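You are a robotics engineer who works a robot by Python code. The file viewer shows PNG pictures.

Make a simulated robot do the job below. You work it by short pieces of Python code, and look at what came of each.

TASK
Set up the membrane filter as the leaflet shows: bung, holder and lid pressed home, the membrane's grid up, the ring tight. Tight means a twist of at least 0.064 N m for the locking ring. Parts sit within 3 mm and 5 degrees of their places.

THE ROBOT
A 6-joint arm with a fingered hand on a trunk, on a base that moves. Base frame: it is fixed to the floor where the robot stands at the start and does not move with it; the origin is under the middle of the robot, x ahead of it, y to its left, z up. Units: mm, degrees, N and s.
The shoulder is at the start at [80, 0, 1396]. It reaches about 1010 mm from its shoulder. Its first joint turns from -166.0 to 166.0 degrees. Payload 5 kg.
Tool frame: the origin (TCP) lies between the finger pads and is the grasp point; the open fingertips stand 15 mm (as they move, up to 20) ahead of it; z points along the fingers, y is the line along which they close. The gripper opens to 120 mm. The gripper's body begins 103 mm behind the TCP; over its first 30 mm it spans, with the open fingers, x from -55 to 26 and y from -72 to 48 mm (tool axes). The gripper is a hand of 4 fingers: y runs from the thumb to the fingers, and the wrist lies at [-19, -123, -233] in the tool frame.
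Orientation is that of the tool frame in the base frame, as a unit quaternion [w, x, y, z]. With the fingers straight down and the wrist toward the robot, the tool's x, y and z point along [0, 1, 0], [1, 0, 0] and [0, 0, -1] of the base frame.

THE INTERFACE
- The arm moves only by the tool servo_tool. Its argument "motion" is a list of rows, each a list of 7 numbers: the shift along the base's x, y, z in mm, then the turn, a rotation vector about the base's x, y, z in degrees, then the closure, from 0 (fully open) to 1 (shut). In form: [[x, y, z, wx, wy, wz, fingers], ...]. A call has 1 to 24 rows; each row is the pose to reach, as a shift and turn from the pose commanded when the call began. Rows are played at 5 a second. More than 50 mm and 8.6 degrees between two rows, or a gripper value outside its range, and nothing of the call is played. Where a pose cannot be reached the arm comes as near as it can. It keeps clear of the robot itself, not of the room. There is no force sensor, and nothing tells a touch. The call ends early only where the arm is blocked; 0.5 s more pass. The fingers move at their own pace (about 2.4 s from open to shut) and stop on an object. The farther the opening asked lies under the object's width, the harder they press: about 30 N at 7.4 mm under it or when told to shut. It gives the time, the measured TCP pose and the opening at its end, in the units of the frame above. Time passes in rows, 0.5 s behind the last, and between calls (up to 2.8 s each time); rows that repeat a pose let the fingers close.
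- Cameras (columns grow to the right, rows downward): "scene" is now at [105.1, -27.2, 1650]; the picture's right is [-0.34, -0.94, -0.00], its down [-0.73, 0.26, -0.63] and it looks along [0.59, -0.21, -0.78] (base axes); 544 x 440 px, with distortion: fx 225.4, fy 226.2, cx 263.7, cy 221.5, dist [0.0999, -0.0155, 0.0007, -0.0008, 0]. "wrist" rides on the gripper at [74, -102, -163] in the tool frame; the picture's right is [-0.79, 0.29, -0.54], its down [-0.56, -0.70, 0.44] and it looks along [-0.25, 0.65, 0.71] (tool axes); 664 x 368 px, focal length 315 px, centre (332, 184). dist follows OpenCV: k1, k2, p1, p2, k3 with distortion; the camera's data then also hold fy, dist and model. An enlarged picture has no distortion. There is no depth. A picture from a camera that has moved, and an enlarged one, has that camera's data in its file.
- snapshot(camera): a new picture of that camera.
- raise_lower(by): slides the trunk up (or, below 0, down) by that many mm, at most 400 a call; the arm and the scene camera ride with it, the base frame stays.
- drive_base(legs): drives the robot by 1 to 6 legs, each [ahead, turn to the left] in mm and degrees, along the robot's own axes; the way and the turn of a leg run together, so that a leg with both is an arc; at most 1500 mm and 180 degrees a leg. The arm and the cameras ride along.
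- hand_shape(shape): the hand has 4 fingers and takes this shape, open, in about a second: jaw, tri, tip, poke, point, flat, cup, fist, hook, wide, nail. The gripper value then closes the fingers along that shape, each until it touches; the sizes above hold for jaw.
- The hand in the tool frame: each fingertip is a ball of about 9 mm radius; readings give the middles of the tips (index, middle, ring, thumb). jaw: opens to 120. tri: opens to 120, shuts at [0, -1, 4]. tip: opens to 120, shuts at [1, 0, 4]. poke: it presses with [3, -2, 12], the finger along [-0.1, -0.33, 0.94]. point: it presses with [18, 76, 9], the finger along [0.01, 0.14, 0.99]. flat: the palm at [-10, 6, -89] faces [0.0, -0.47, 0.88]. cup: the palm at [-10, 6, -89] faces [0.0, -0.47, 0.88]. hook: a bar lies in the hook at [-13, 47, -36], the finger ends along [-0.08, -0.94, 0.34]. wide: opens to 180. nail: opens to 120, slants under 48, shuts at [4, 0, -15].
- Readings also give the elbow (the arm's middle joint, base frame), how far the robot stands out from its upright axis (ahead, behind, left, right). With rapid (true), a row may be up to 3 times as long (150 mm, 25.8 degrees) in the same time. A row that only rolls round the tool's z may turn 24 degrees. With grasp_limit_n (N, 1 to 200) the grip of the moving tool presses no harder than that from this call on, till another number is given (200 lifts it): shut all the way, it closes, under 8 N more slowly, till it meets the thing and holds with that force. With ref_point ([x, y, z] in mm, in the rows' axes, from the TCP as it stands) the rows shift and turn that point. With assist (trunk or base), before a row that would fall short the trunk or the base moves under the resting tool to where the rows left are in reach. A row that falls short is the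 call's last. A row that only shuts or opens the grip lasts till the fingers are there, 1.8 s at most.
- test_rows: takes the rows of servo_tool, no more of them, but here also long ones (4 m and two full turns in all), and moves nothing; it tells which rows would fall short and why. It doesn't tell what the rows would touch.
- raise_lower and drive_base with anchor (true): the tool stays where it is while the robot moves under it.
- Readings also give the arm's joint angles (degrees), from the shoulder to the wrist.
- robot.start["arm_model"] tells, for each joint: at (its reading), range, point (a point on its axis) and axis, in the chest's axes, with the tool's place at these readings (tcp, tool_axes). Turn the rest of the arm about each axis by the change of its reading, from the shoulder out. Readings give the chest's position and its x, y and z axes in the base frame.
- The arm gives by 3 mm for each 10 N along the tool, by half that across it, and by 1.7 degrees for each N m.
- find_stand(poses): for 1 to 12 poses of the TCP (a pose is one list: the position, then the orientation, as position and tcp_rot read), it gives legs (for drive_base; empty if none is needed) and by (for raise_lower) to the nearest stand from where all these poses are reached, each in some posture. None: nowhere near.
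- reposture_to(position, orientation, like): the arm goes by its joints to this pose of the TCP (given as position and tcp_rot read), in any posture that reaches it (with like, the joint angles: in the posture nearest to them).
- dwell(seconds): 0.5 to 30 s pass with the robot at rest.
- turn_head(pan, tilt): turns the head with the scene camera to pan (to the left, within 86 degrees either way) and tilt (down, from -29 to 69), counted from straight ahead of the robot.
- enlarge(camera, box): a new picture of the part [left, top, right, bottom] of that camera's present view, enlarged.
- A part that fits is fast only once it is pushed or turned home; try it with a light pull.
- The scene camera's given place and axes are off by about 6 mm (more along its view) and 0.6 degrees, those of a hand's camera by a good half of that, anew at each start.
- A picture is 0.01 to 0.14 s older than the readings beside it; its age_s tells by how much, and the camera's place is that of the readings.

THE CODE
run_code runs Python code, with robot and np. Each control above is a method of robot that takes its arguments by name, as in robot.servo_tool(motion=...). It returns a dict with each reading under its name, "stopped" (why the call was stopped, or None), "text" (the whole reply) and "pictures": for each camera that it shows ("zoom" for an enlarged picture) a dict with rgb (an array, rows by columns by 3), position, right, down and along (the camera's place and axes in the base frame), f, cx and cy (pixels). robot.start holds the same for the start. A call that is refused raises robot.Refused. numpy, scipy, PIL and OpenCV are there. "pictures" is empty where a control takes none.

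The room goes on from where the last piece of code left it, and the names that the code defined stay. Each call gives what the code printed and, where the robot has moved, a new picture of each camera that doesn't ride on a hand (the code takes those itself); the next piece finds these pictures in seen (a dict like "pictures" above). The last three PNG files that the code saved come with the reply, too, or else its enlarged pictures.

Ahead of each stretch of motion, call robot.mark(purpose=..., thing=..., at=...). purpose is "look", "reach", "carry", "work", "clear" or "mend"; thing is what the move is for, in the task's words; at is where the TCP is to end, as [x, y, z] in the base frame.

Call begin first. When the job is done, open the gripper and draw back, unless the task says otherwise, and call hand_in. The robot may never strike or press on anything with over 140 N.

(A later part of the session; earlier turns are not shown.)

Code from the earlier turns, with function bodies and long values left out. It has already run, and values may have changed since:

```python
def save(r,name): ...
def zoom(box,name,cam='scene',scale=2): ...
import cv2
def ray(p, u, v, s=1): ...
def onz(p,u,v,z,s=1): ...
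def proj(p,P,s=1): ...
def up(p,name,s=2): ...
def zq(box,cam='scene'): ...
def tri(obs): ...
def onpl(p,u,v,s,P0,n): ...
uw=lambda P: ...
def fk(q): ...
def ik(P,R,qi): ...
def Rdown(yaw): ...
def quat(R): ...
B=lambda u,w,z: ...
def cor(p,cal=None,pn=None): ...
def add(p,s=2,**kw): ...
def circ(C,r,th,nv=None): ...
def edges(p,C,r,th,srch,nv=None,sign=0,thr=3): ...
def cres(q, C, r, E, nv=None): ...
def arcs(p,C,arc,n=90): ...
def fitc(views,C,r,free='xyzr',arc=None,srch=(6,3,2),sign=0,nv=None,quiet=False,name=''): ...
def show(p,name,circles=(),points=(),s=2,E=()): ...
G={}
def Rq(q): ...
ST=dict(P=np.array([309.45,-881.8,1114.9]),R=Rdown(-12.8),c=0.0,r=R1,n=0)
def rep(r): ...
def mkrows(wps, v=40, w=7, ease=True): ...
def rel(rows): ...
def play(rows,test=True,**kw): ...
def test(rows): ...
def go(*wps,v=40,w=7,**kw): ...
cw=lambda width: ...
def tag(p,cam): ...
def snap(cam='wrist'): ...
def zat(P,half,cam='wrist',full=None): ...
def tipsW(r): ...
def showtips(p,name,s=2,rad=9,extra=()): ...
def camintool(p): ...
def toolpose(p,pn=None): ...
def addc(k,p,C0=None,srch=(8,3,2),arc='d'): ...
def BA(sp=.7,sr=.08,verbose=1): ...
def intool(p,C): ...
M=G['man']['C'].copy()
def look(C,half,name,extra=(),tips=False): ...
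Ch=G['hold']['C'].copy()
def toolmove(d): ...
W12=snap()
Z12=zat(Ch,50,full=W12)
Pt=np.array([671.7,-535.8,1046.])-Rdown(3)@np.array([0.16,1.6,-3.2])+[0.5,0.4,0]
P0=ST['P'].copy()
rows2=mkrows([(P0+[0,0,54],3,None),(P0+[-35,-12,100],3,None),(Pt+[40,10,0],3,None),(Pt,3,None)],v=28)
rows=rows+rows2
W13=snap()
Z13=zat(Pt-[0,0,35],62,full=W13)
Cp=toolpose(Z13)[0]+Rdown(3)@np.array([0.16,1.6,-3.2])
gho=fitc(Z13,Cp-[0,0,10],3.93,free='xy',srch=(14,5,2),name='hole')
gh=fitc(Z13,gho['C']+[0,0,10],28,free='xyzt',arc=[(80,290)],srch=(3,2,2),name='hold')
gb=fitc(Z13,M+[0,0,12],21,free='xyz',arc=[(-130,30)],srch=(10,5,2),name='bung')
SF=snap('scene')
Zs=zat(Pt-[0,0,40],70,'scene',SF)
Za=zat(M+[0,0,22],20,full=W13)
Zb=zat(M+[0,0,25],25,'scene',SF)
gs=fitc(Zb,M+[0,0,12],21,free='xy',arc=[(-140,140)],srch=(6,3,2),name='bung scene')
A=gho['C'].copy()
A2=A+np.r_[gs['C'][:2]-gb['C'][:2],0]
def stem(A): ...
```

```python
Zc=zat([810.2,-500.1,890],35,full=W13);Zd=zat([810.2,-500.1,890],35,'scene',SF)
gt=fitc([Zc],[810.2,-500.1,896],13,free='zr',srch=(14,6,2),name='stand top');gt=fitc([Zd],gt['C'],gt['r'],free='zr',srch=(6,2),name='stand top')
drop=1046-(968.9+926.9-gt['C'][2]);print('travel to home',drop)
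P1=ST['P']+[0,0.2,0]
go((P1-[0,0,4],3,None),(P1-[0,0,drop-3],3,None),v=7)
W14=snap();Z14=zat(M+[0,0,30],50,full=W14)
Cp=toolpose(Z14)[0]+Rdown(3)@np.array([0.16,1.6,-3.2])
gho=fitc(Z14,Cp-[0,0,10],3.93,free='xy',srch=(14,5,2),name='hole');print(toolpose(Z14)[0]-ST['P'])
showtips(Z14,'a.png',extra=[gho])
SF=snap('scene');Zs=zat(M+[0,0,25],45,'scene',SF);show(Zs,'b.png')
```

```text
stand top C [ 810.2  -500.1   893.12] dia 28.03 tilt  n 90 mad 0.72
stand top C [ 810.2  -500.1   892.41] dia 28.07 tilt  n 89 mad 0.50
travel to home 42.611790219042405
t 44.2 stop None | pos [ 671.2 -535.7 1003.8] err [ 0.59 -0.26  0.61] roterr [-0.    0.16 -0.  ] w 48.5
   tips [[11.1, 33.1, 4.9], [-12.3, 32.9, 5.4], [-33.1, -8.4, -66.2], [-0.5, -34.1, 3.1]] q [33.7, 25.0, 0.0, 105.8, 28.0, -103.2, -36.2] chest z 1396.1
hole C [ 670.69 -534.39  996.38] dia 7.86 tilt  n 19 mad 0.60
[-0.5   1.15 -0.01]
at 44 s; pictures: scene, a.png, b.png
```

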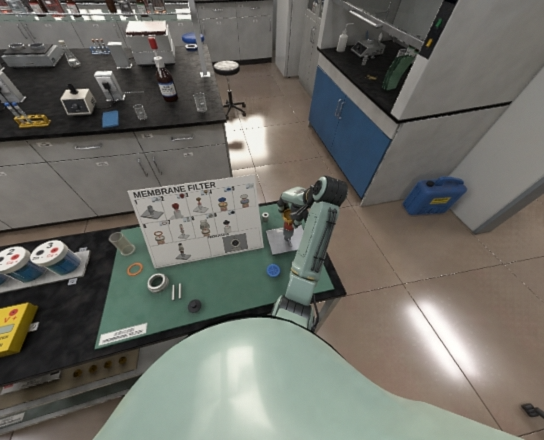

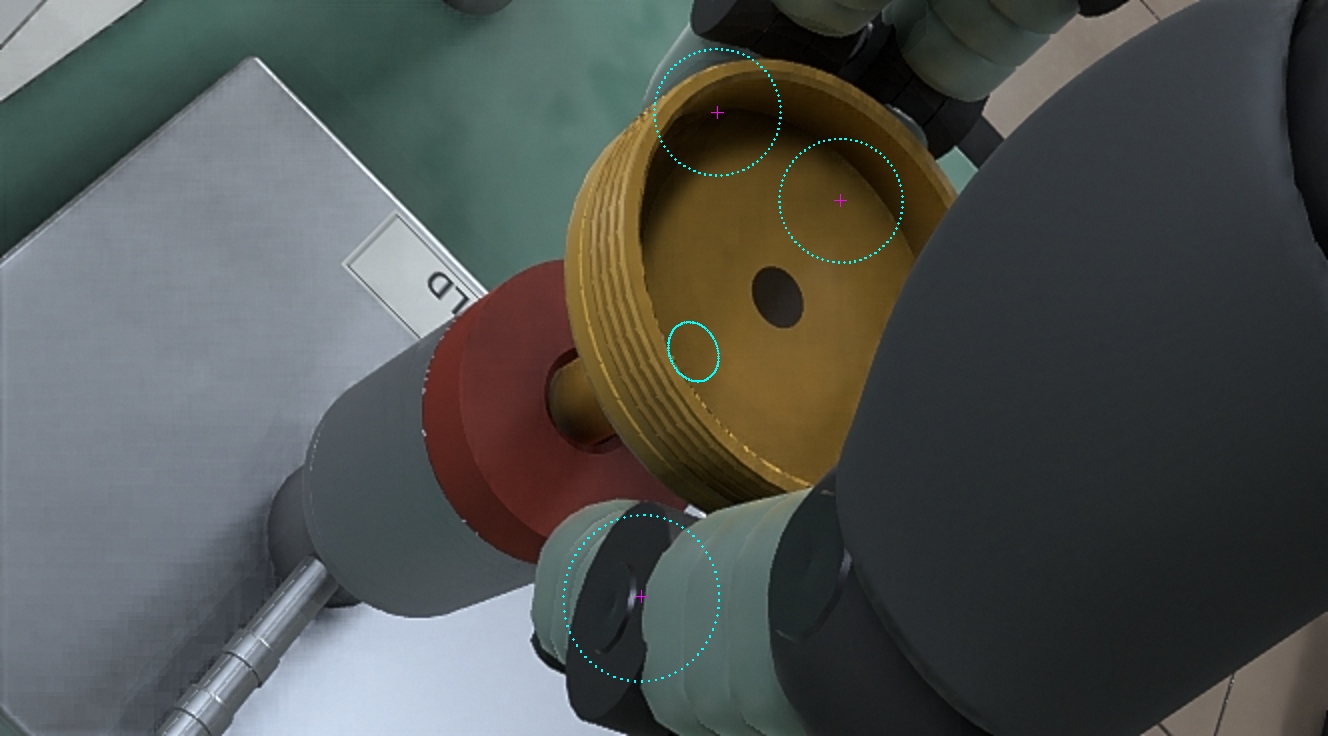

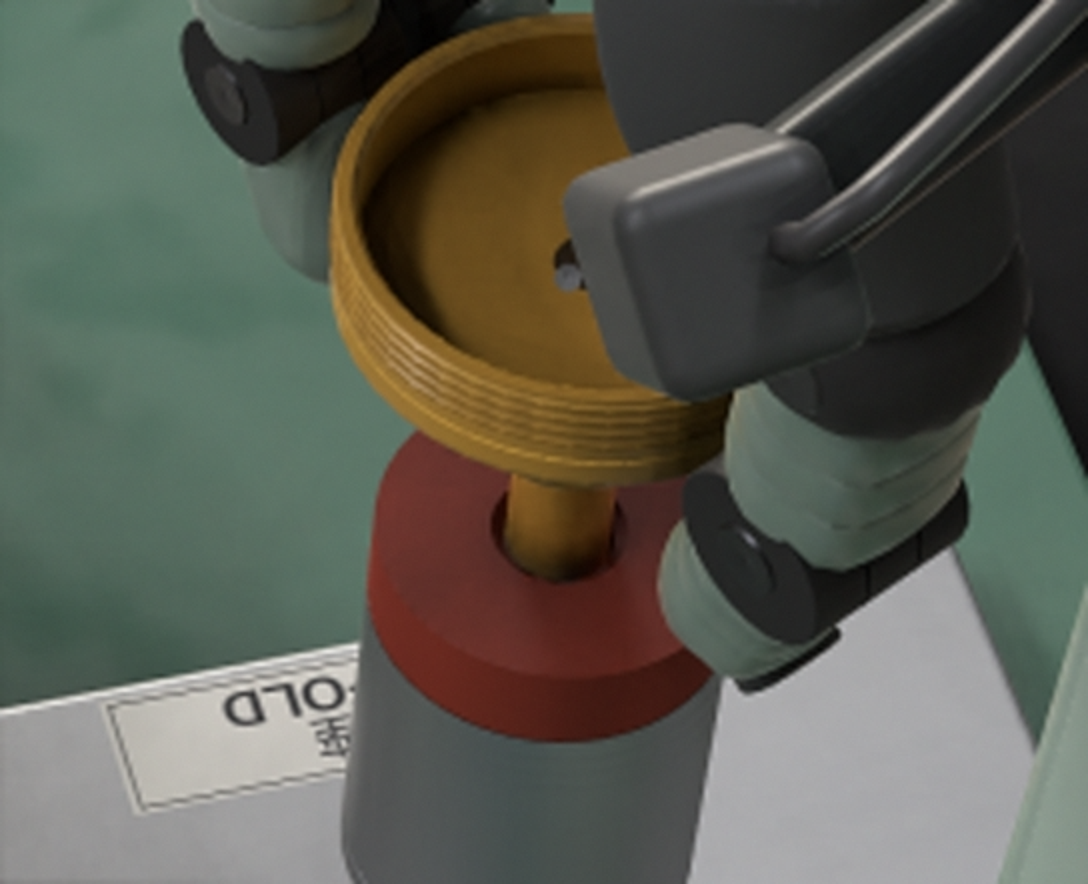

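```python
o,d=ray(cor(Z14),778,297,2);Mb=np.array([671.2,-534.9,0]);t=((Mb-o)[:2]@d[:2])/(d[:2]@d[:2]);Hh=o+t*d;print(Hh)
Ze=zat(Hh,40,full=W14)
gb=fitc(Ze,M+[0,0,12],21,free='xy',arc=[(-90,10)],srch=(12,5,2),name='bung wrist')
gs=fitc(Zs,M+[0,0,12],21,free='xy',arc=[(-110,50)],srch=(8,3,2),name='bung scene')
gho=fitc(Ze,Hh,3.93,free='xy',srch=(8,3,2),name='hole')
gh=fitc(Ze,gho['C']+[0,0,10],28,free='xyz',arc=[(215,290)],srch=(5,2),name='rim')
gh2=fitc(Zs,gho['C']+[0,0,10]+np.r_[gs['C'][:2]-gb['C'][:2],0],28,free='xy',arc=[(190,280)],srch=(5,2),name='rim scene')
show(Ze,'a.png',[gb,gho,(gho['C']+[0,0,10],28),(gho['C']+[0,0,-4],28)]);show(Zs,'b.png',[gs,gh2,(gh2['C']-[0,0,14],28)])
```

```text
[ 671.99 -533.75 1015.81]
bung wrist C [ 671.44 -534.18  968.77] dia 42.00 tilt  n 23 mad 0.11
bung scene C [ 671.24 -536.25  968.77] dia 42.00 tilt  n 35 mad 0.15
hole C [ 671.98 -533.67 1015.81] dia 7.86 tilt  n 90 mad 0.27
rim C [ 667.69 -531.6  1029.4 ] dia 56.00 tilt  n 19 mad 0.13
rim scene C [ 671.04 -534.81 1025.81] dia 56.00 tilt  n 23 mad 0.22
at 44 s; pictures: a.png, b.png
```

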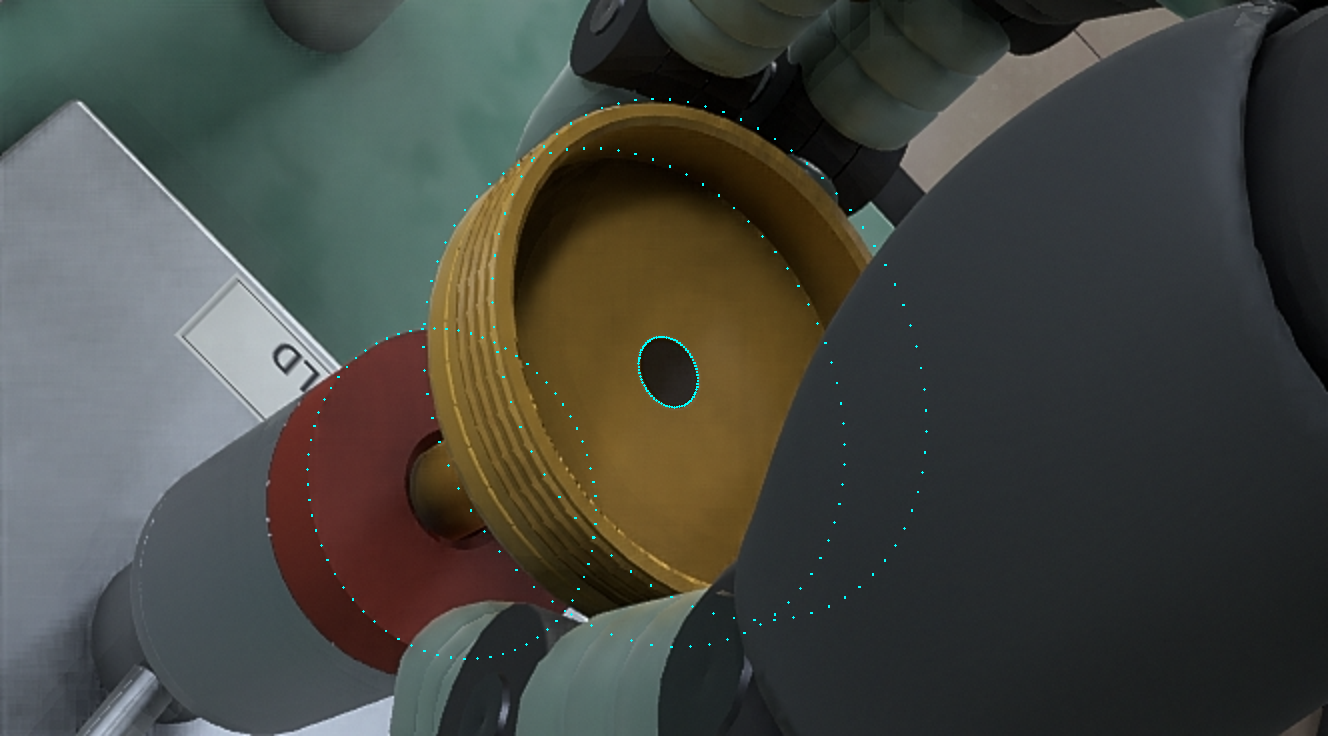

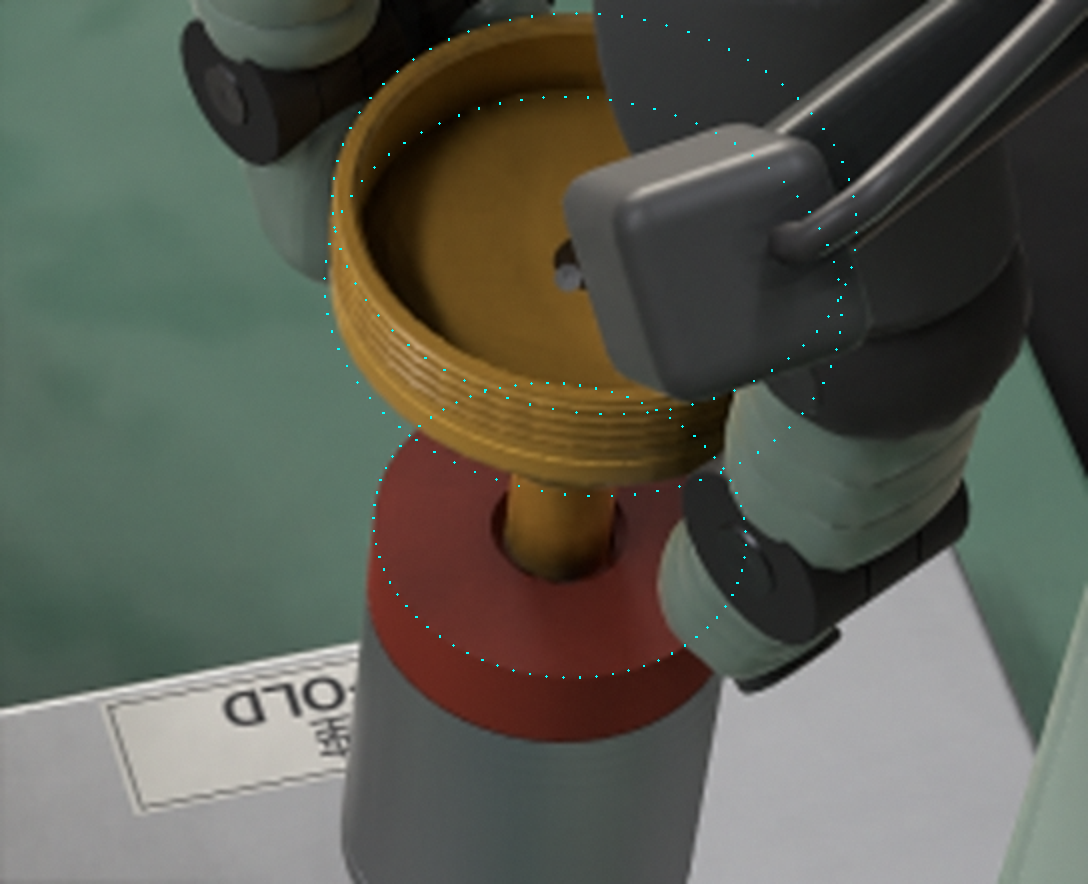

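```python
robot.mark(purpose='mend',thing='holder',at=[670.6,-535.4,1025])
go((None,None,cw(64)))
Wq=snap();Zq=zat(Hh,40,full=Wq)
gho=fitc(Zq,Hh,3.93,free='xy',srch=(14,5,2),name='hole');show(Zq,'a.png',[gho])
```

```text
t 44.9 stop None | pos [ 671.3 -535.7 1003.8] err [ 0.69 -0.26  0.61] roterr [-0.    0.16 -0.  ] w 60.8
   tips [[10.7, 40.3, 5.1], [-12.0, 40.2, 4.3], [-33.1, -8.4, -66.2], [0.1, -42.2, 3.6]] q [33.7, 25.0, 0.0, 105.9, 28.0, -103.2, -36.2] chest z 1396.1
hole C [ 672.15 -533.75 1015.81] dia 7.86 tilt  n 90 mad 0.23
at 45 s; pictures: scene, a.png
```

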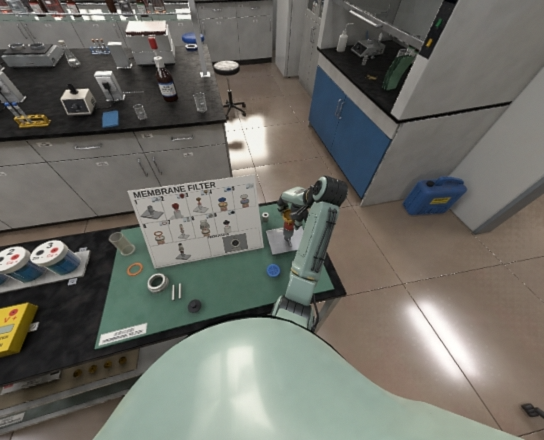

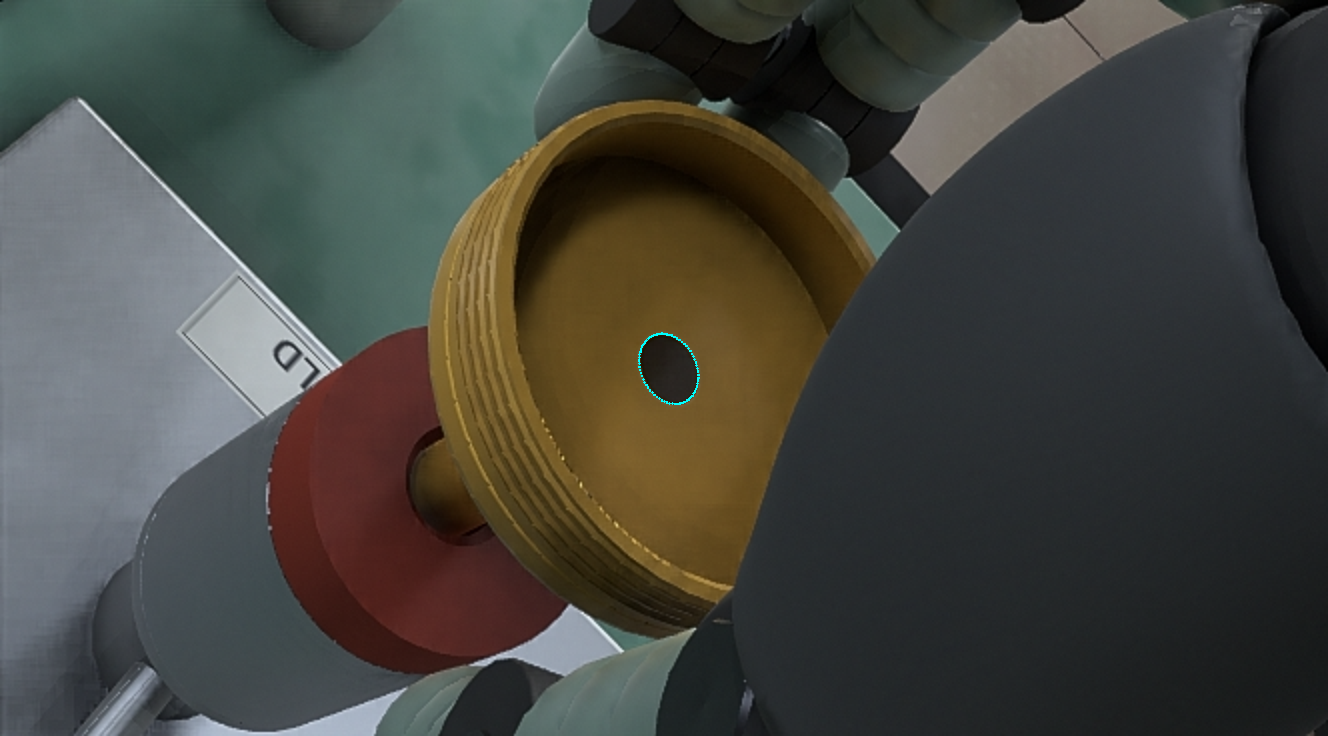

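```python
go((ST['P']+[0.1,0,21.5],3,cw(62)),v=11)
go((None,None,cw(43)),grasp_limit_n=26)
robot.mark(purpose='work',thing='holder',at=[670.7,-535.4,1000])
go((ST['P']-[0,0,12],3,None),v=3)
def holdz(name='a.png',z0=1010):
    w=snap();z=zat([671.5,-535,z0],42,full=w)
    gb=fitc(z,M+[0,0,12],21,free='xy',arc=[(-90,10)],srch=(14,5,2),quiet=True)
    g=z['rgb'].astype(float);m=((abs(g[...,0]-g[...,2])<22)&(g.sum(2)<200)&(g.sum(2)>70)).astype(np.uint8)
    n,lab,st,cen=cv2.connectedComponentsWithStats(cv2.morphologyEx(m,cv2.MORPH_OPEN,np.ones((5,5),np.uint8)))
    c=[i for i in range(1,n) if 400<st[i,4]<1500 and st[i,4]>.65*st[i,2]*st[i,3]]
    for i in c:
        o,d=ray(cor(z),*cen[i]);t=((gb['C']-o)[:2]@d[:2])/(d[:2]@d[:2]);H=o+t*d
        print('hole rel bung top',H-gb['C'],'rim in tool',intool(z,H+[0,0,10]),'lag',toolpose(z)[0]-ST['P'])
    show(z,name,[gb]);return w,z
holdz();
```

```text
t 45.8 stop None | pos [ 671.6 -537.  1025.4] err [ 0.89 -1.56  0.71] roterr [-0.    0.16 -0.  ] w 61.9
   tips [[10.7, 40.3, 5.1], [-12.1, 41.0, 4.8], [-33.1, -8.4, -66.2], [-0.5, -40.8, 2.2]] q [33.7, 26.9, 0.0, 107.2, 28.4, -106.0, -34.7] chest z 1396.1
t 47.1 stop None | pos [ 671.3 -537.  1025. ] err [ 0.59 -1.56  0.31] roterr [-0.    0.16 -0.  ] w 46.3
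   tips [[12.6, 33.1, 5.9], [-12.2, 33.3, 3.9], [-33.0, -7.3, -70.6], [0.4, -34.1, 3.1]] q [33.7, 26.9, 0.0, 107.2, 28.4, -106.1, -34.7] chest z 1396.1
t 48.6 stop None | pos [ 670.9 -535.4 1015.9] err [0.19 0.04 3.21] roterr [-0.08 -0.08 -0.  ] w 47.4
   tips [[12.6, 33.1, 5.9], [-12.2, 33.3, 3.9], [-32.6, -4.9, -78.0], [0.4, -34.1, 3.1]] q [33.7, 25.9, 0.0, 106.8, 28.3, -104.7, -35.4] chest z 1395.6
hole rel bung top [ 9.14 52.81 48.9 ] rim in tool [ 51.72  14.12 -10.44] lag [-2.06  0.85  4.48]
hole rel bung top [ 0.33  0.48 38.11] rim in tool [-0.07  2.51  0.3 ] lag [-2.06  0.85  4.48]
at 49 s; pictures: scene, a.png
```

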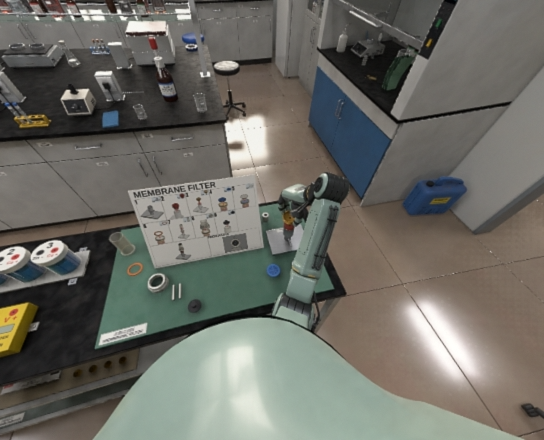

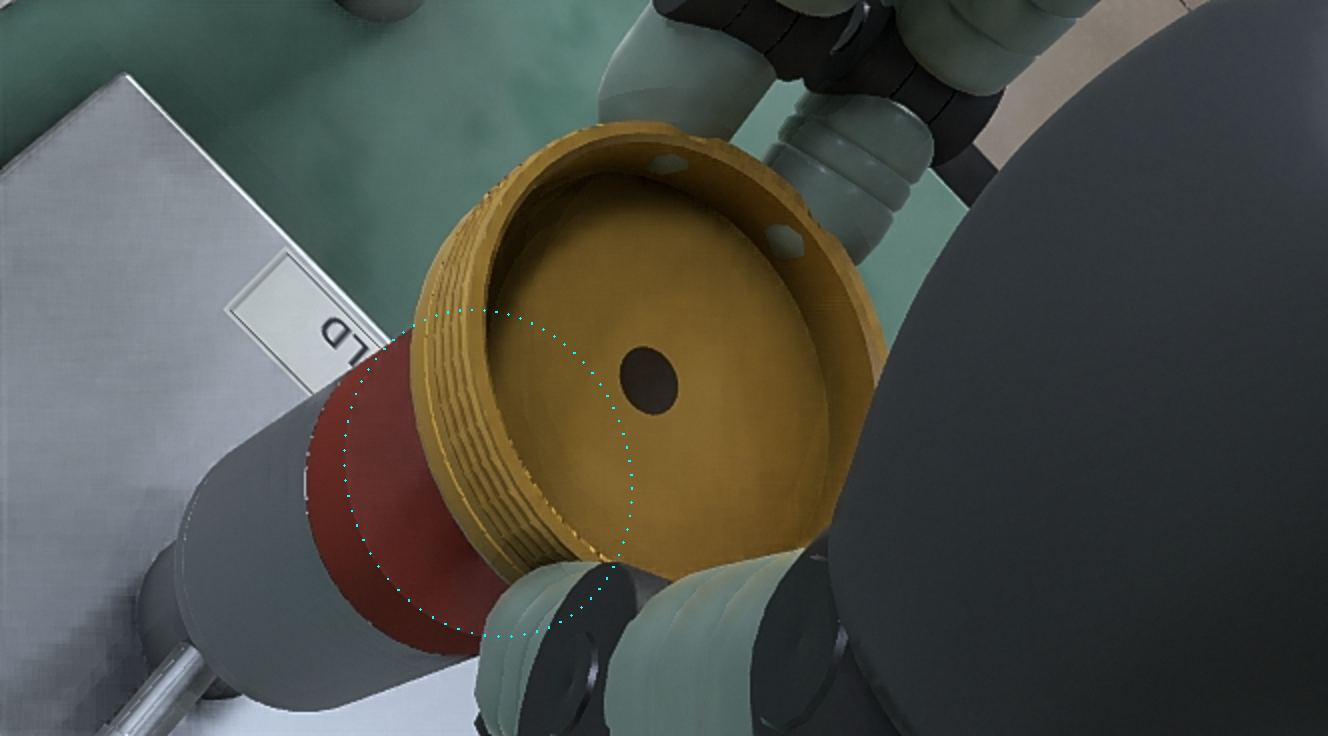

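```python
go((ST['P']+[0.3,0,-19],3,None),v=3.5)
w,z=holdz(z0=995)
SF=snap('scene');Zs=zat(M+[0,0,25],45,'scene',SF);show(Zs,'b.png')
```

```text
t 50.4 stop None | pos [ 671.9 -535.7 1002.2] err [ 0.89 -0.26  8.51] roterr [-0.15 -0.33  0.08] w 47.8
   tips [[11.2, 33.2, 4.8], [-11.3, 31.7, 4.3], [-32.6, -4.9, -78.0], [0.4, -34.1, 3.1]] q [33.8, 24.7, 0.0, 105.8, 28.1, -102.5, -36.6] chest z 1397.0
hole rel bung top [ 0.13  0.19 24.64] rim in tool [ 0.11  1.81 -1.58] lag [-1.41  0.24  8.12]
at 50 s; pictures: scene, a.png, b.png
```

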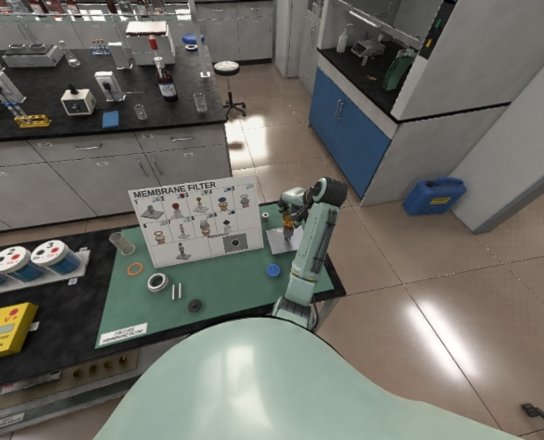

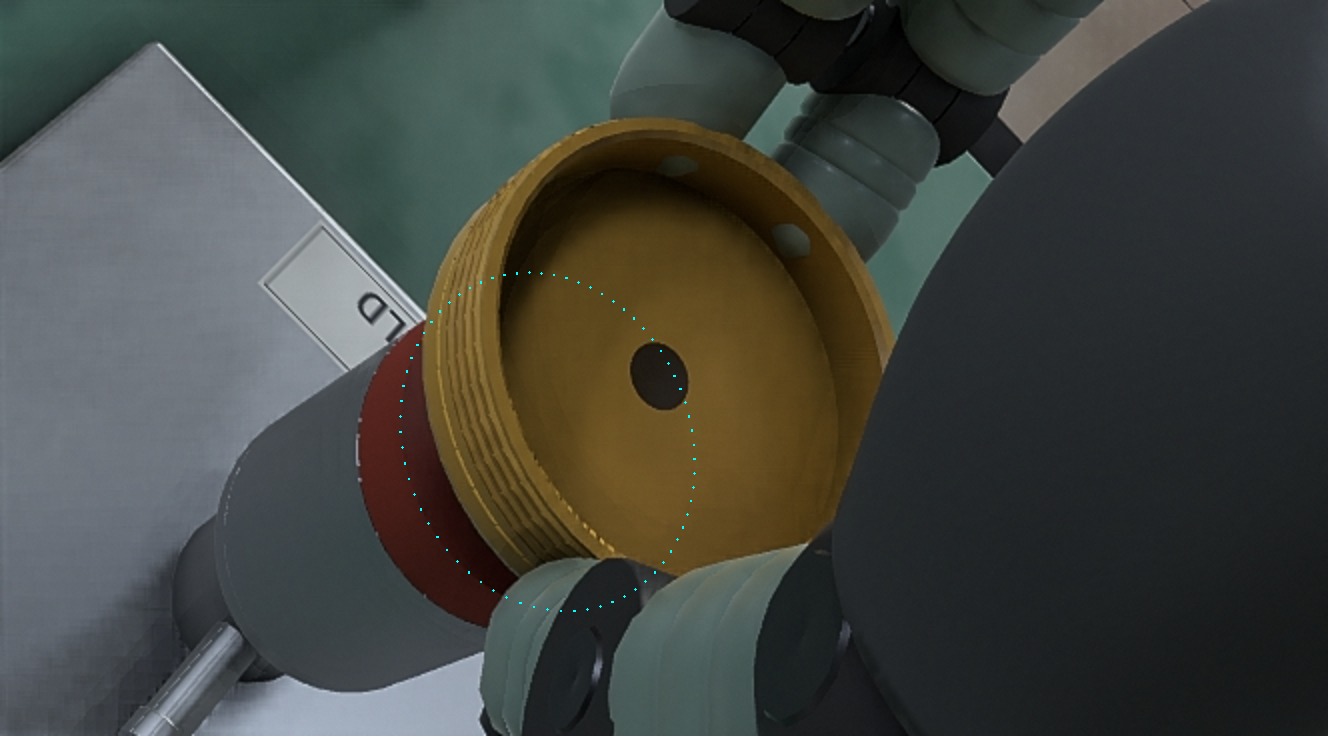

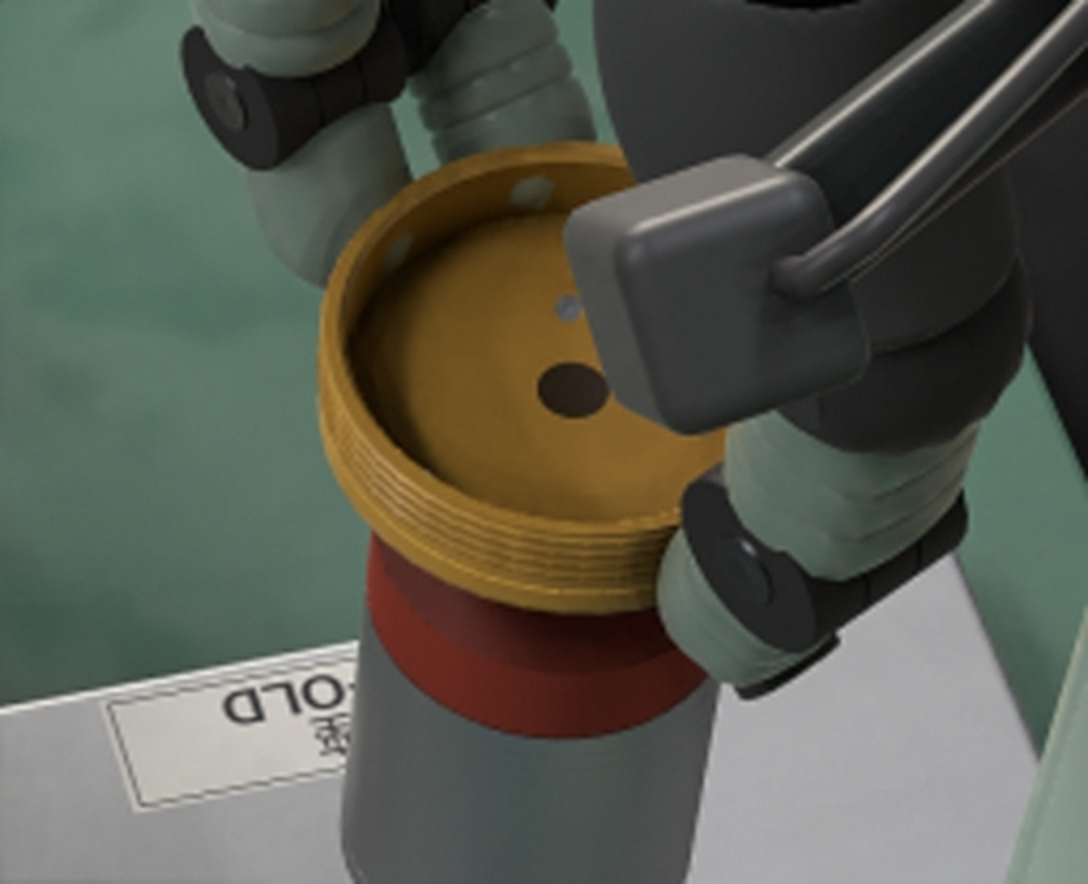

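```python
go((ST['P']+[-0.3,0,12],3,None),v=4)
w,z=holdz(z0=995)
```

```text
t 52.6 stop None | pos [ 671.5 -535.4 1003.9] err [ 0.79  0.04 -1.79] roterr [-0.    0.16 -0.08] w 46.5
   tips [[11.9, 33.2, 5.0], [-12.3, 34.0, 4.6], [-32.6, -4.9, -78.0], [-0.1, -35.0, 3.8]] q [33.8, 25.0, 0.0, 106.2, 28.1, -103.5, -36.1] chest z 1396.2
hole rel bung top [ 0.27  0.39 25.02] rim in tool [0.27 2.08 1.52] lag [-0.97  0.33 -0.38]
at 53 s; pictures: scene, a.png
```

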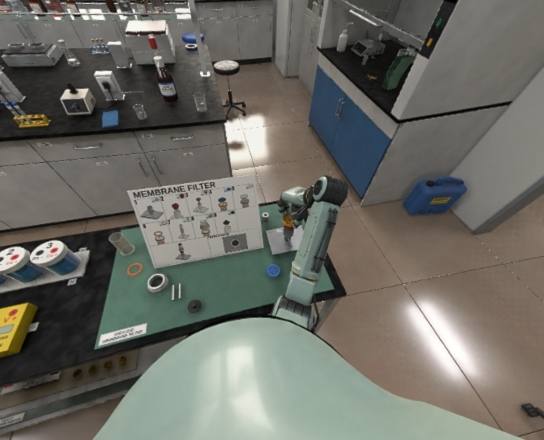

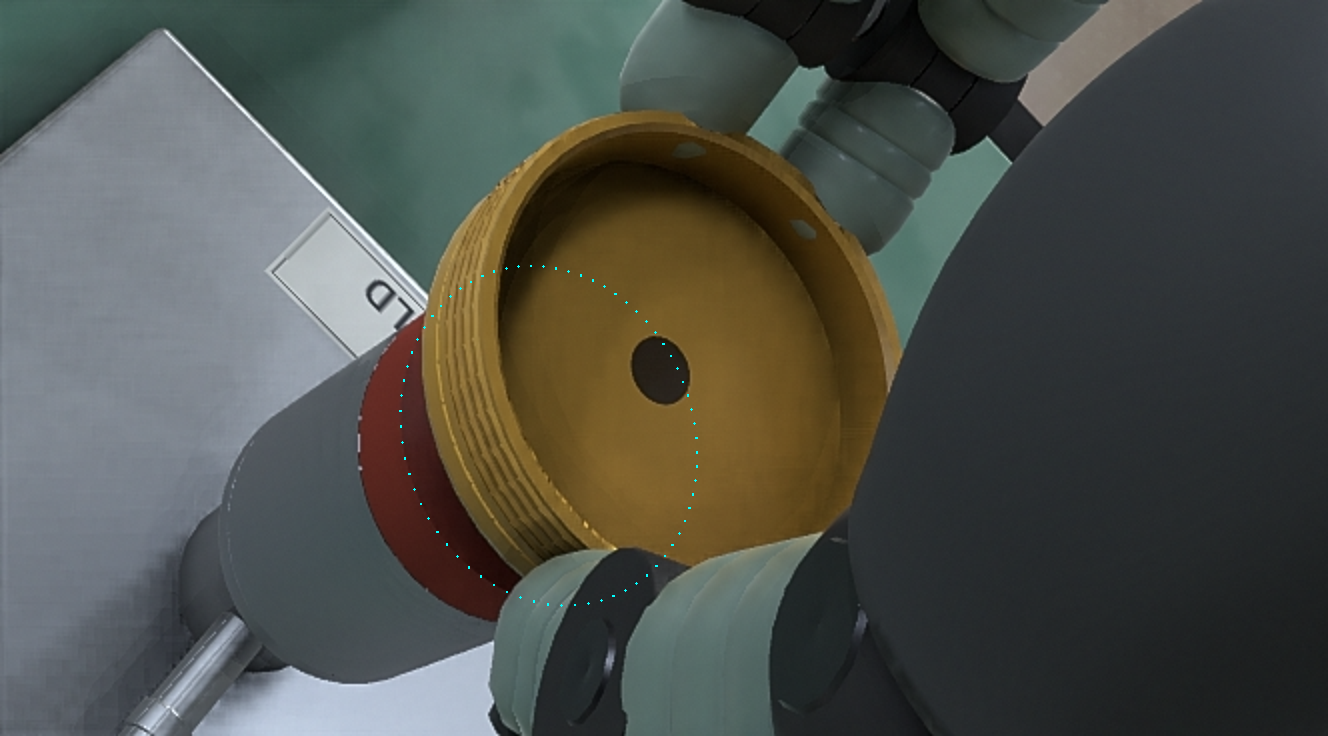

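```python
robot.mark(purpose='clear',thing='holder',at=[671,-535,1030])
play([(ST['P']-[0,0,1.5],ST['R'],cw(66))]*2)
Cd=G['blue']['C'].copy()
robot.mark(purpose='reach',thing='support disc',at=[float(Cd[0]),float(Cd[1]),874])
rows=mkrows([(ST['P']+[0,0,27],3,cw(66)),([612,-462,1020],3,None),([578,-426,965],3,None),([Cd[0]-1.4,Cd[1],897],3,None)],v=30);test(rows);play(rows)
W15=snap();Z15=zat(Cd,45,full=W15)
gd=fitc(Z15,Cd,24.9,free='xyz',arc=[(80,280)],srch=(12,5,2),name='blue');print(intool(Z15,gd['C']),toolpose(Z15)[0]-ST['P'])
showtips(Z15,'a.png',extra=[gd]);up(W15,'b.png')
SF=snap('scene');ZH=zat(M+[0,0,35],45,'scene',SF);show(ZH,'c.png')
```

```text
t 54.1 stop None | pos [ 670.8 -536.1 1003.6] err [ 0.09 -0.66 -0.59] roterr [-0.    0.16 -0.08] w 66.5
   tips [[11.0, 42.8, 5.8], [-11.0, 41.4, 4.9], [-33.3, -7.3, -66.4], [-0.1, -43.5, 4.1]] q [33.8, 25.0, 0.0, 106.0, 28.0, -103.4, -36.2] chest z 1395.7
10 every row is in reach
fingertips at the last pose, as now bent (base frame): [[608.0, -405.0, 892.0], [609.0, -427.0, 892.0], [560.0, -451.0, 963.0], [523.0, -420.0, 893.0]]
t 56.6 stop None | pos [ 566.2 -417.8  895.5] err [-0.77  0.1  -1.5 ] roterr [-0.    0.16 -0.08] w 66.5
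   tips [[11.0, 42.8, 5.8], [-11.0, 41.4, 4.9], [-33.3, -7.3, -66.4], [-0.1, -43.5, 4.1]] q [32.9, -2.6, 0.0, 123.4, 26.9, -94.0, -40.3] chest z 1395.7
blue C [ 568.57 -417.5   873.  ] dia 49.80 tilt  n 51 mad 0.08
[-0.12  3.59 22.99] [-1.93  0.29 -1.  ]
at 57 s; pictures: scene, a.png, b.png, c.png
```

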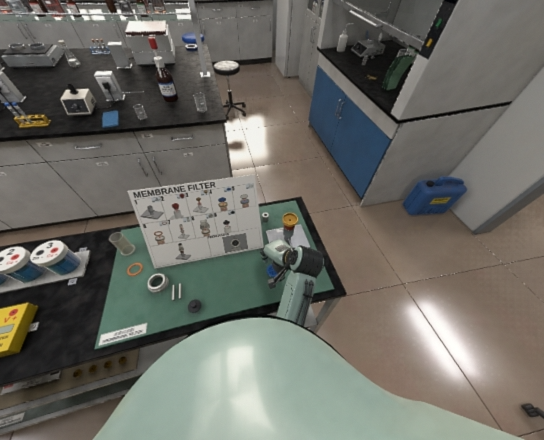

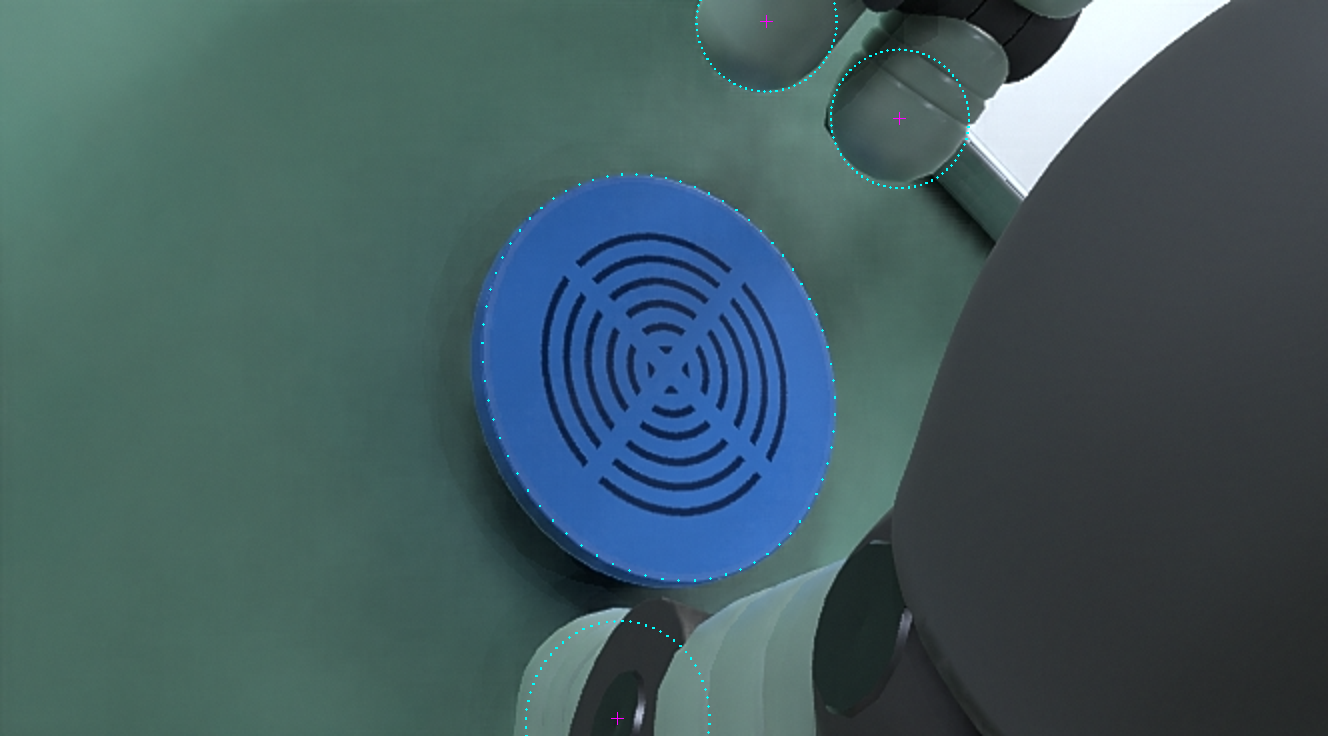

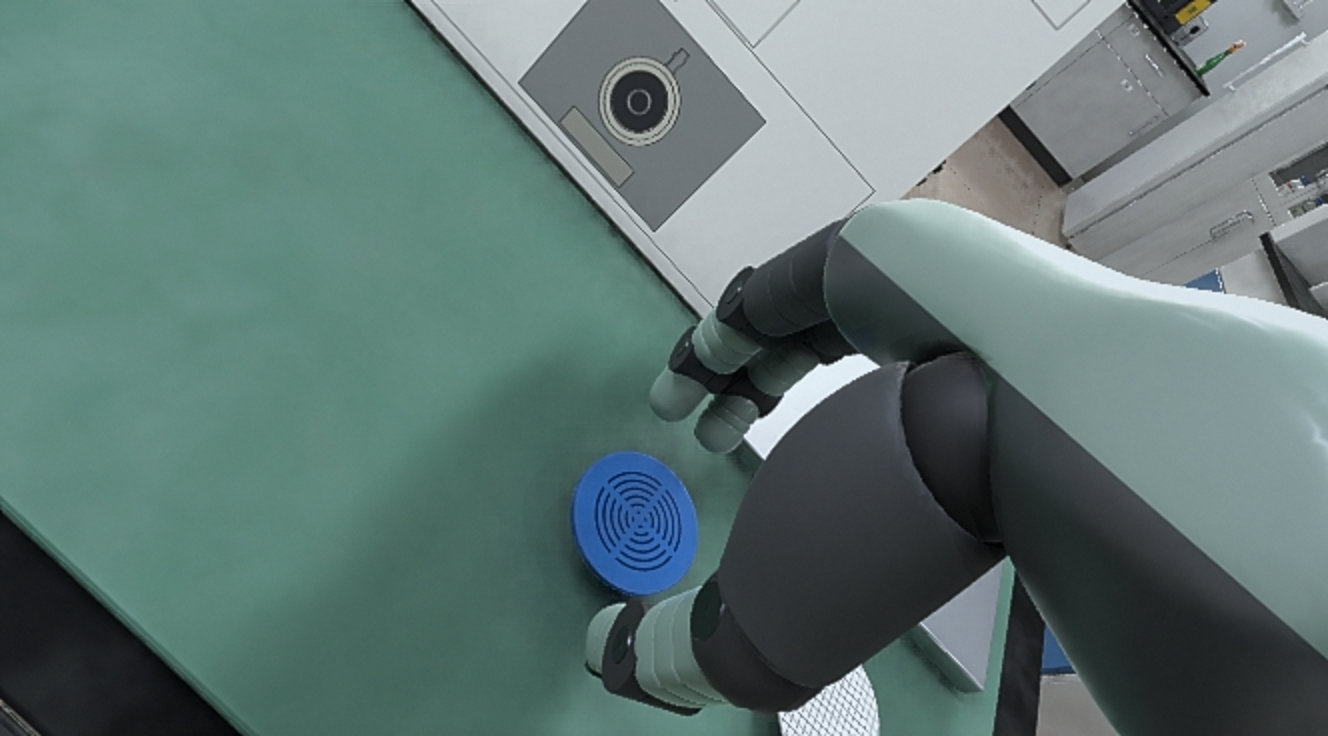

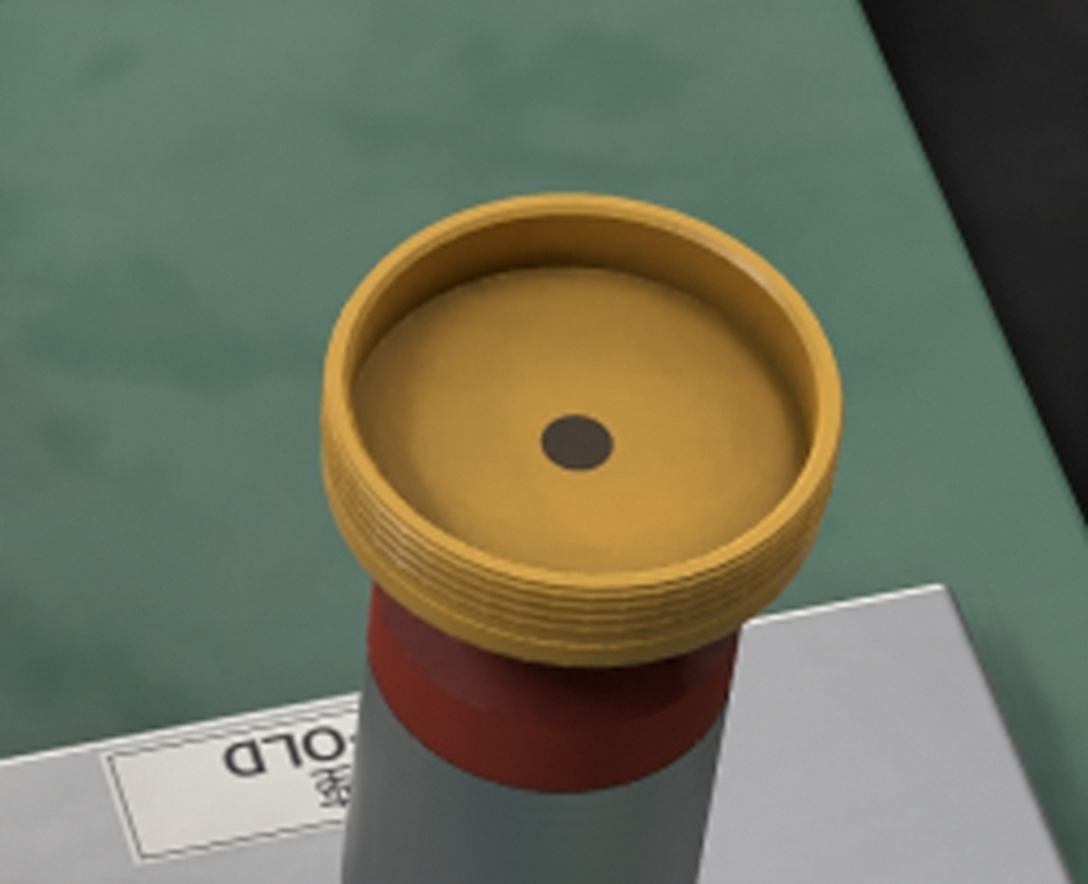

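```python
gH=fitc(ZH,[671.3,-536,1003.4],28,free='xyz',arc=[(90,270)],srch=(8,3,2),name='holder scene');gHh=fitc(ZH,gH['C']-[0,0,10],3.93,free='xy',srch=(8,3,2),name='hole')
go((toolmove([-0.3,2.3,19.9]),3,cw(60)),v=8)
W16=snap();Z16=zat(Cd,42,full=W16)
gd=fitc(Z16,gd['C'],24.9,free='xyz',arc=[(80,280)],srch=(12,5,2),name='blue');print(intool(Z16,gd['C']),toolpose(Z16)[0]-ST['P'])
showtips(Z16,'a.png',extra=[gd])
SF=snap('scene');Zs=zat(Cd,55,'scene',SF);showtips(Zs,'b.png',extra=[gd])
```

```text
holder scene C [ 670.2  -535.19 1004.6 ] dia 56.00 tilt  n 46 mad 0.17
hole C [ 670.48 -535.43  994.6 ] dia 7.86 tilt  n 90 mad 0.10
t 57.7 stop None | pos [ 568.2 -418.6  875.1] err [-1.08 -0.52 -2.  ] roterr [-0.    0.16 -0.08] w 59.0
   tips [[10.4, 39.4, 4.8], [-10.7, 39.1, 4.9], [-32.5, -7.8, -65.4], [0.2, -38.9, 4.2]] q [32.6, -3.4, 0.0, 120.9, 26.7, -90.9, -41.6] chest z 1395.7
blue C [ 568.89 -417.59  873.14] dia 49.80 tilt  n 46 mad 0.09
[0.6  0.82 3.96] [-1.18 -0.15  0.  ]
at 58 s; pictures: scene, a.png, b.png
```

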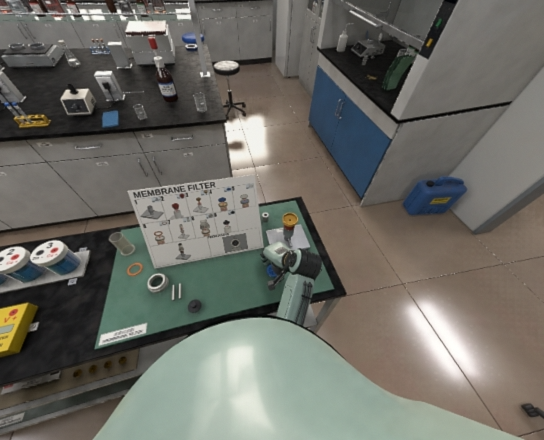

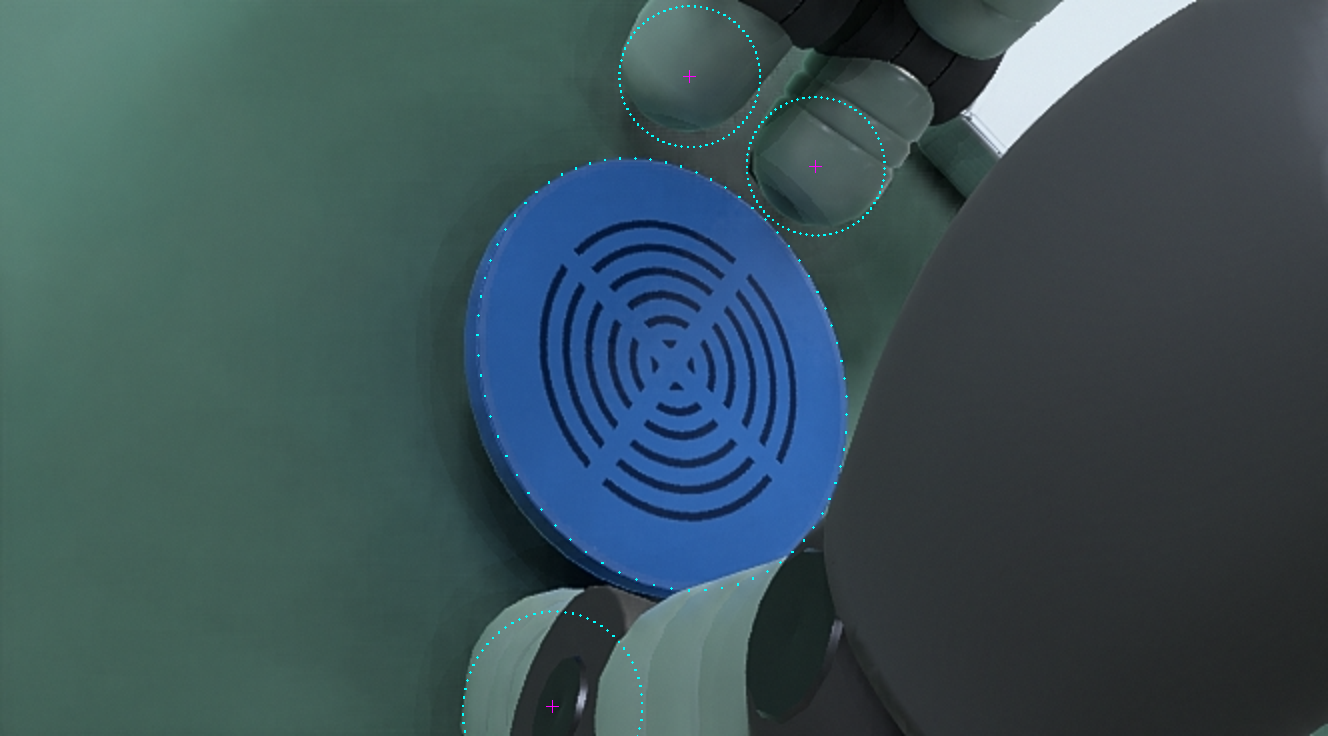

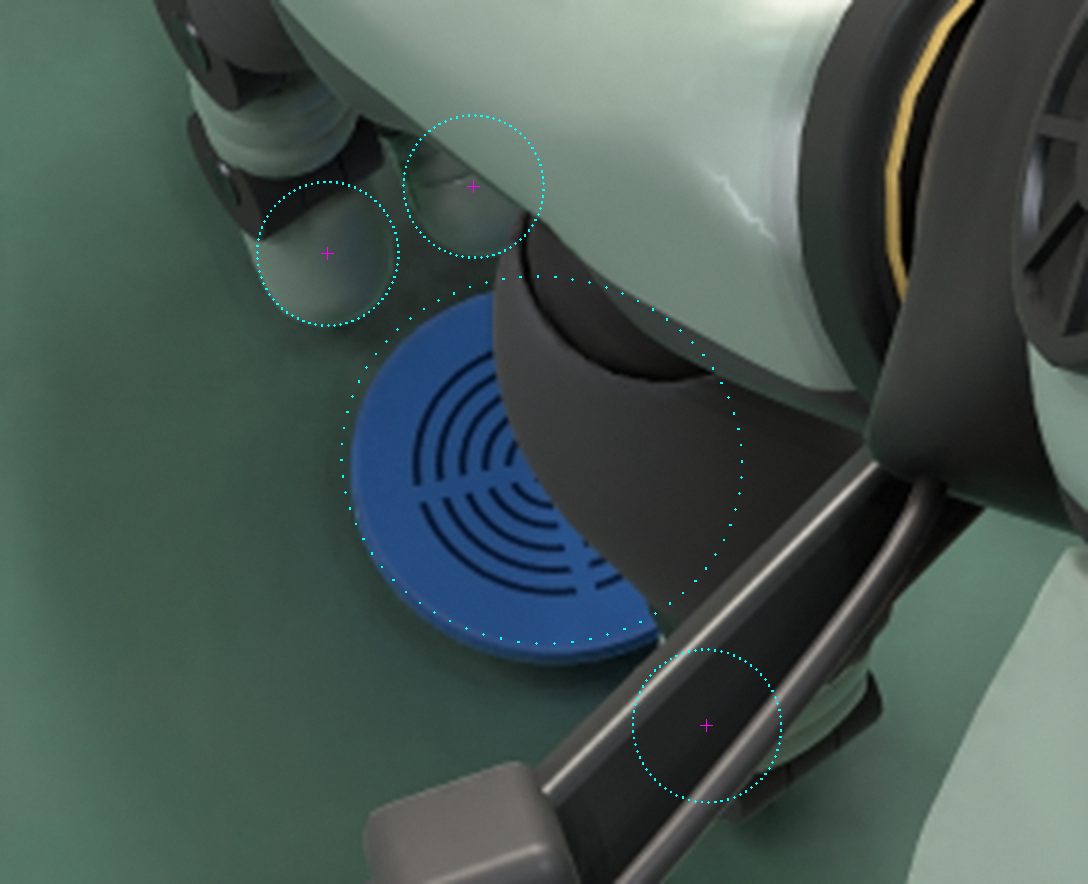

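```python
go((None,None,cw(43)),grasp_limit_n=5)
W17=snap();Z17=zat(Cd,42,full=W17)
gd=fitc(Z17,gd['C'],24.9,free='xyzt',arc=[(130,300)],srch=(10,5,2),name='blue');print(intool(Z17,gd['C']),toolpose(Z17)[0]-ST['P'])
showtips(Z17,'a.png',extra=[gd])
```

```text
t 59.2 stop None | pos [ 568.1 -418.4  875.3] err [-1.18 -0.32 -1.8 ] roterr [-0.    0.16 -0.08] w 45.5
   tips [[12.1, 31.3, 4.5], [-10.6, 30.4, 3.8], [-32.6, -6.2, -73.1], [0.2, -32.3, 3.3]] q [32.6, -3.4, 0.0, 120.9, 26.7, -90.9, -41.6] chest z 1395.7
blue C [ 566.64 -415.38  876.48] dia 49.80 tilt [-1.46  1.45] n 38 mad 0.29
[ 2.72 -1.17  0.8 ] [-1.33  0.05  0.18]
at 59 s; pictures: scene, a.png
```

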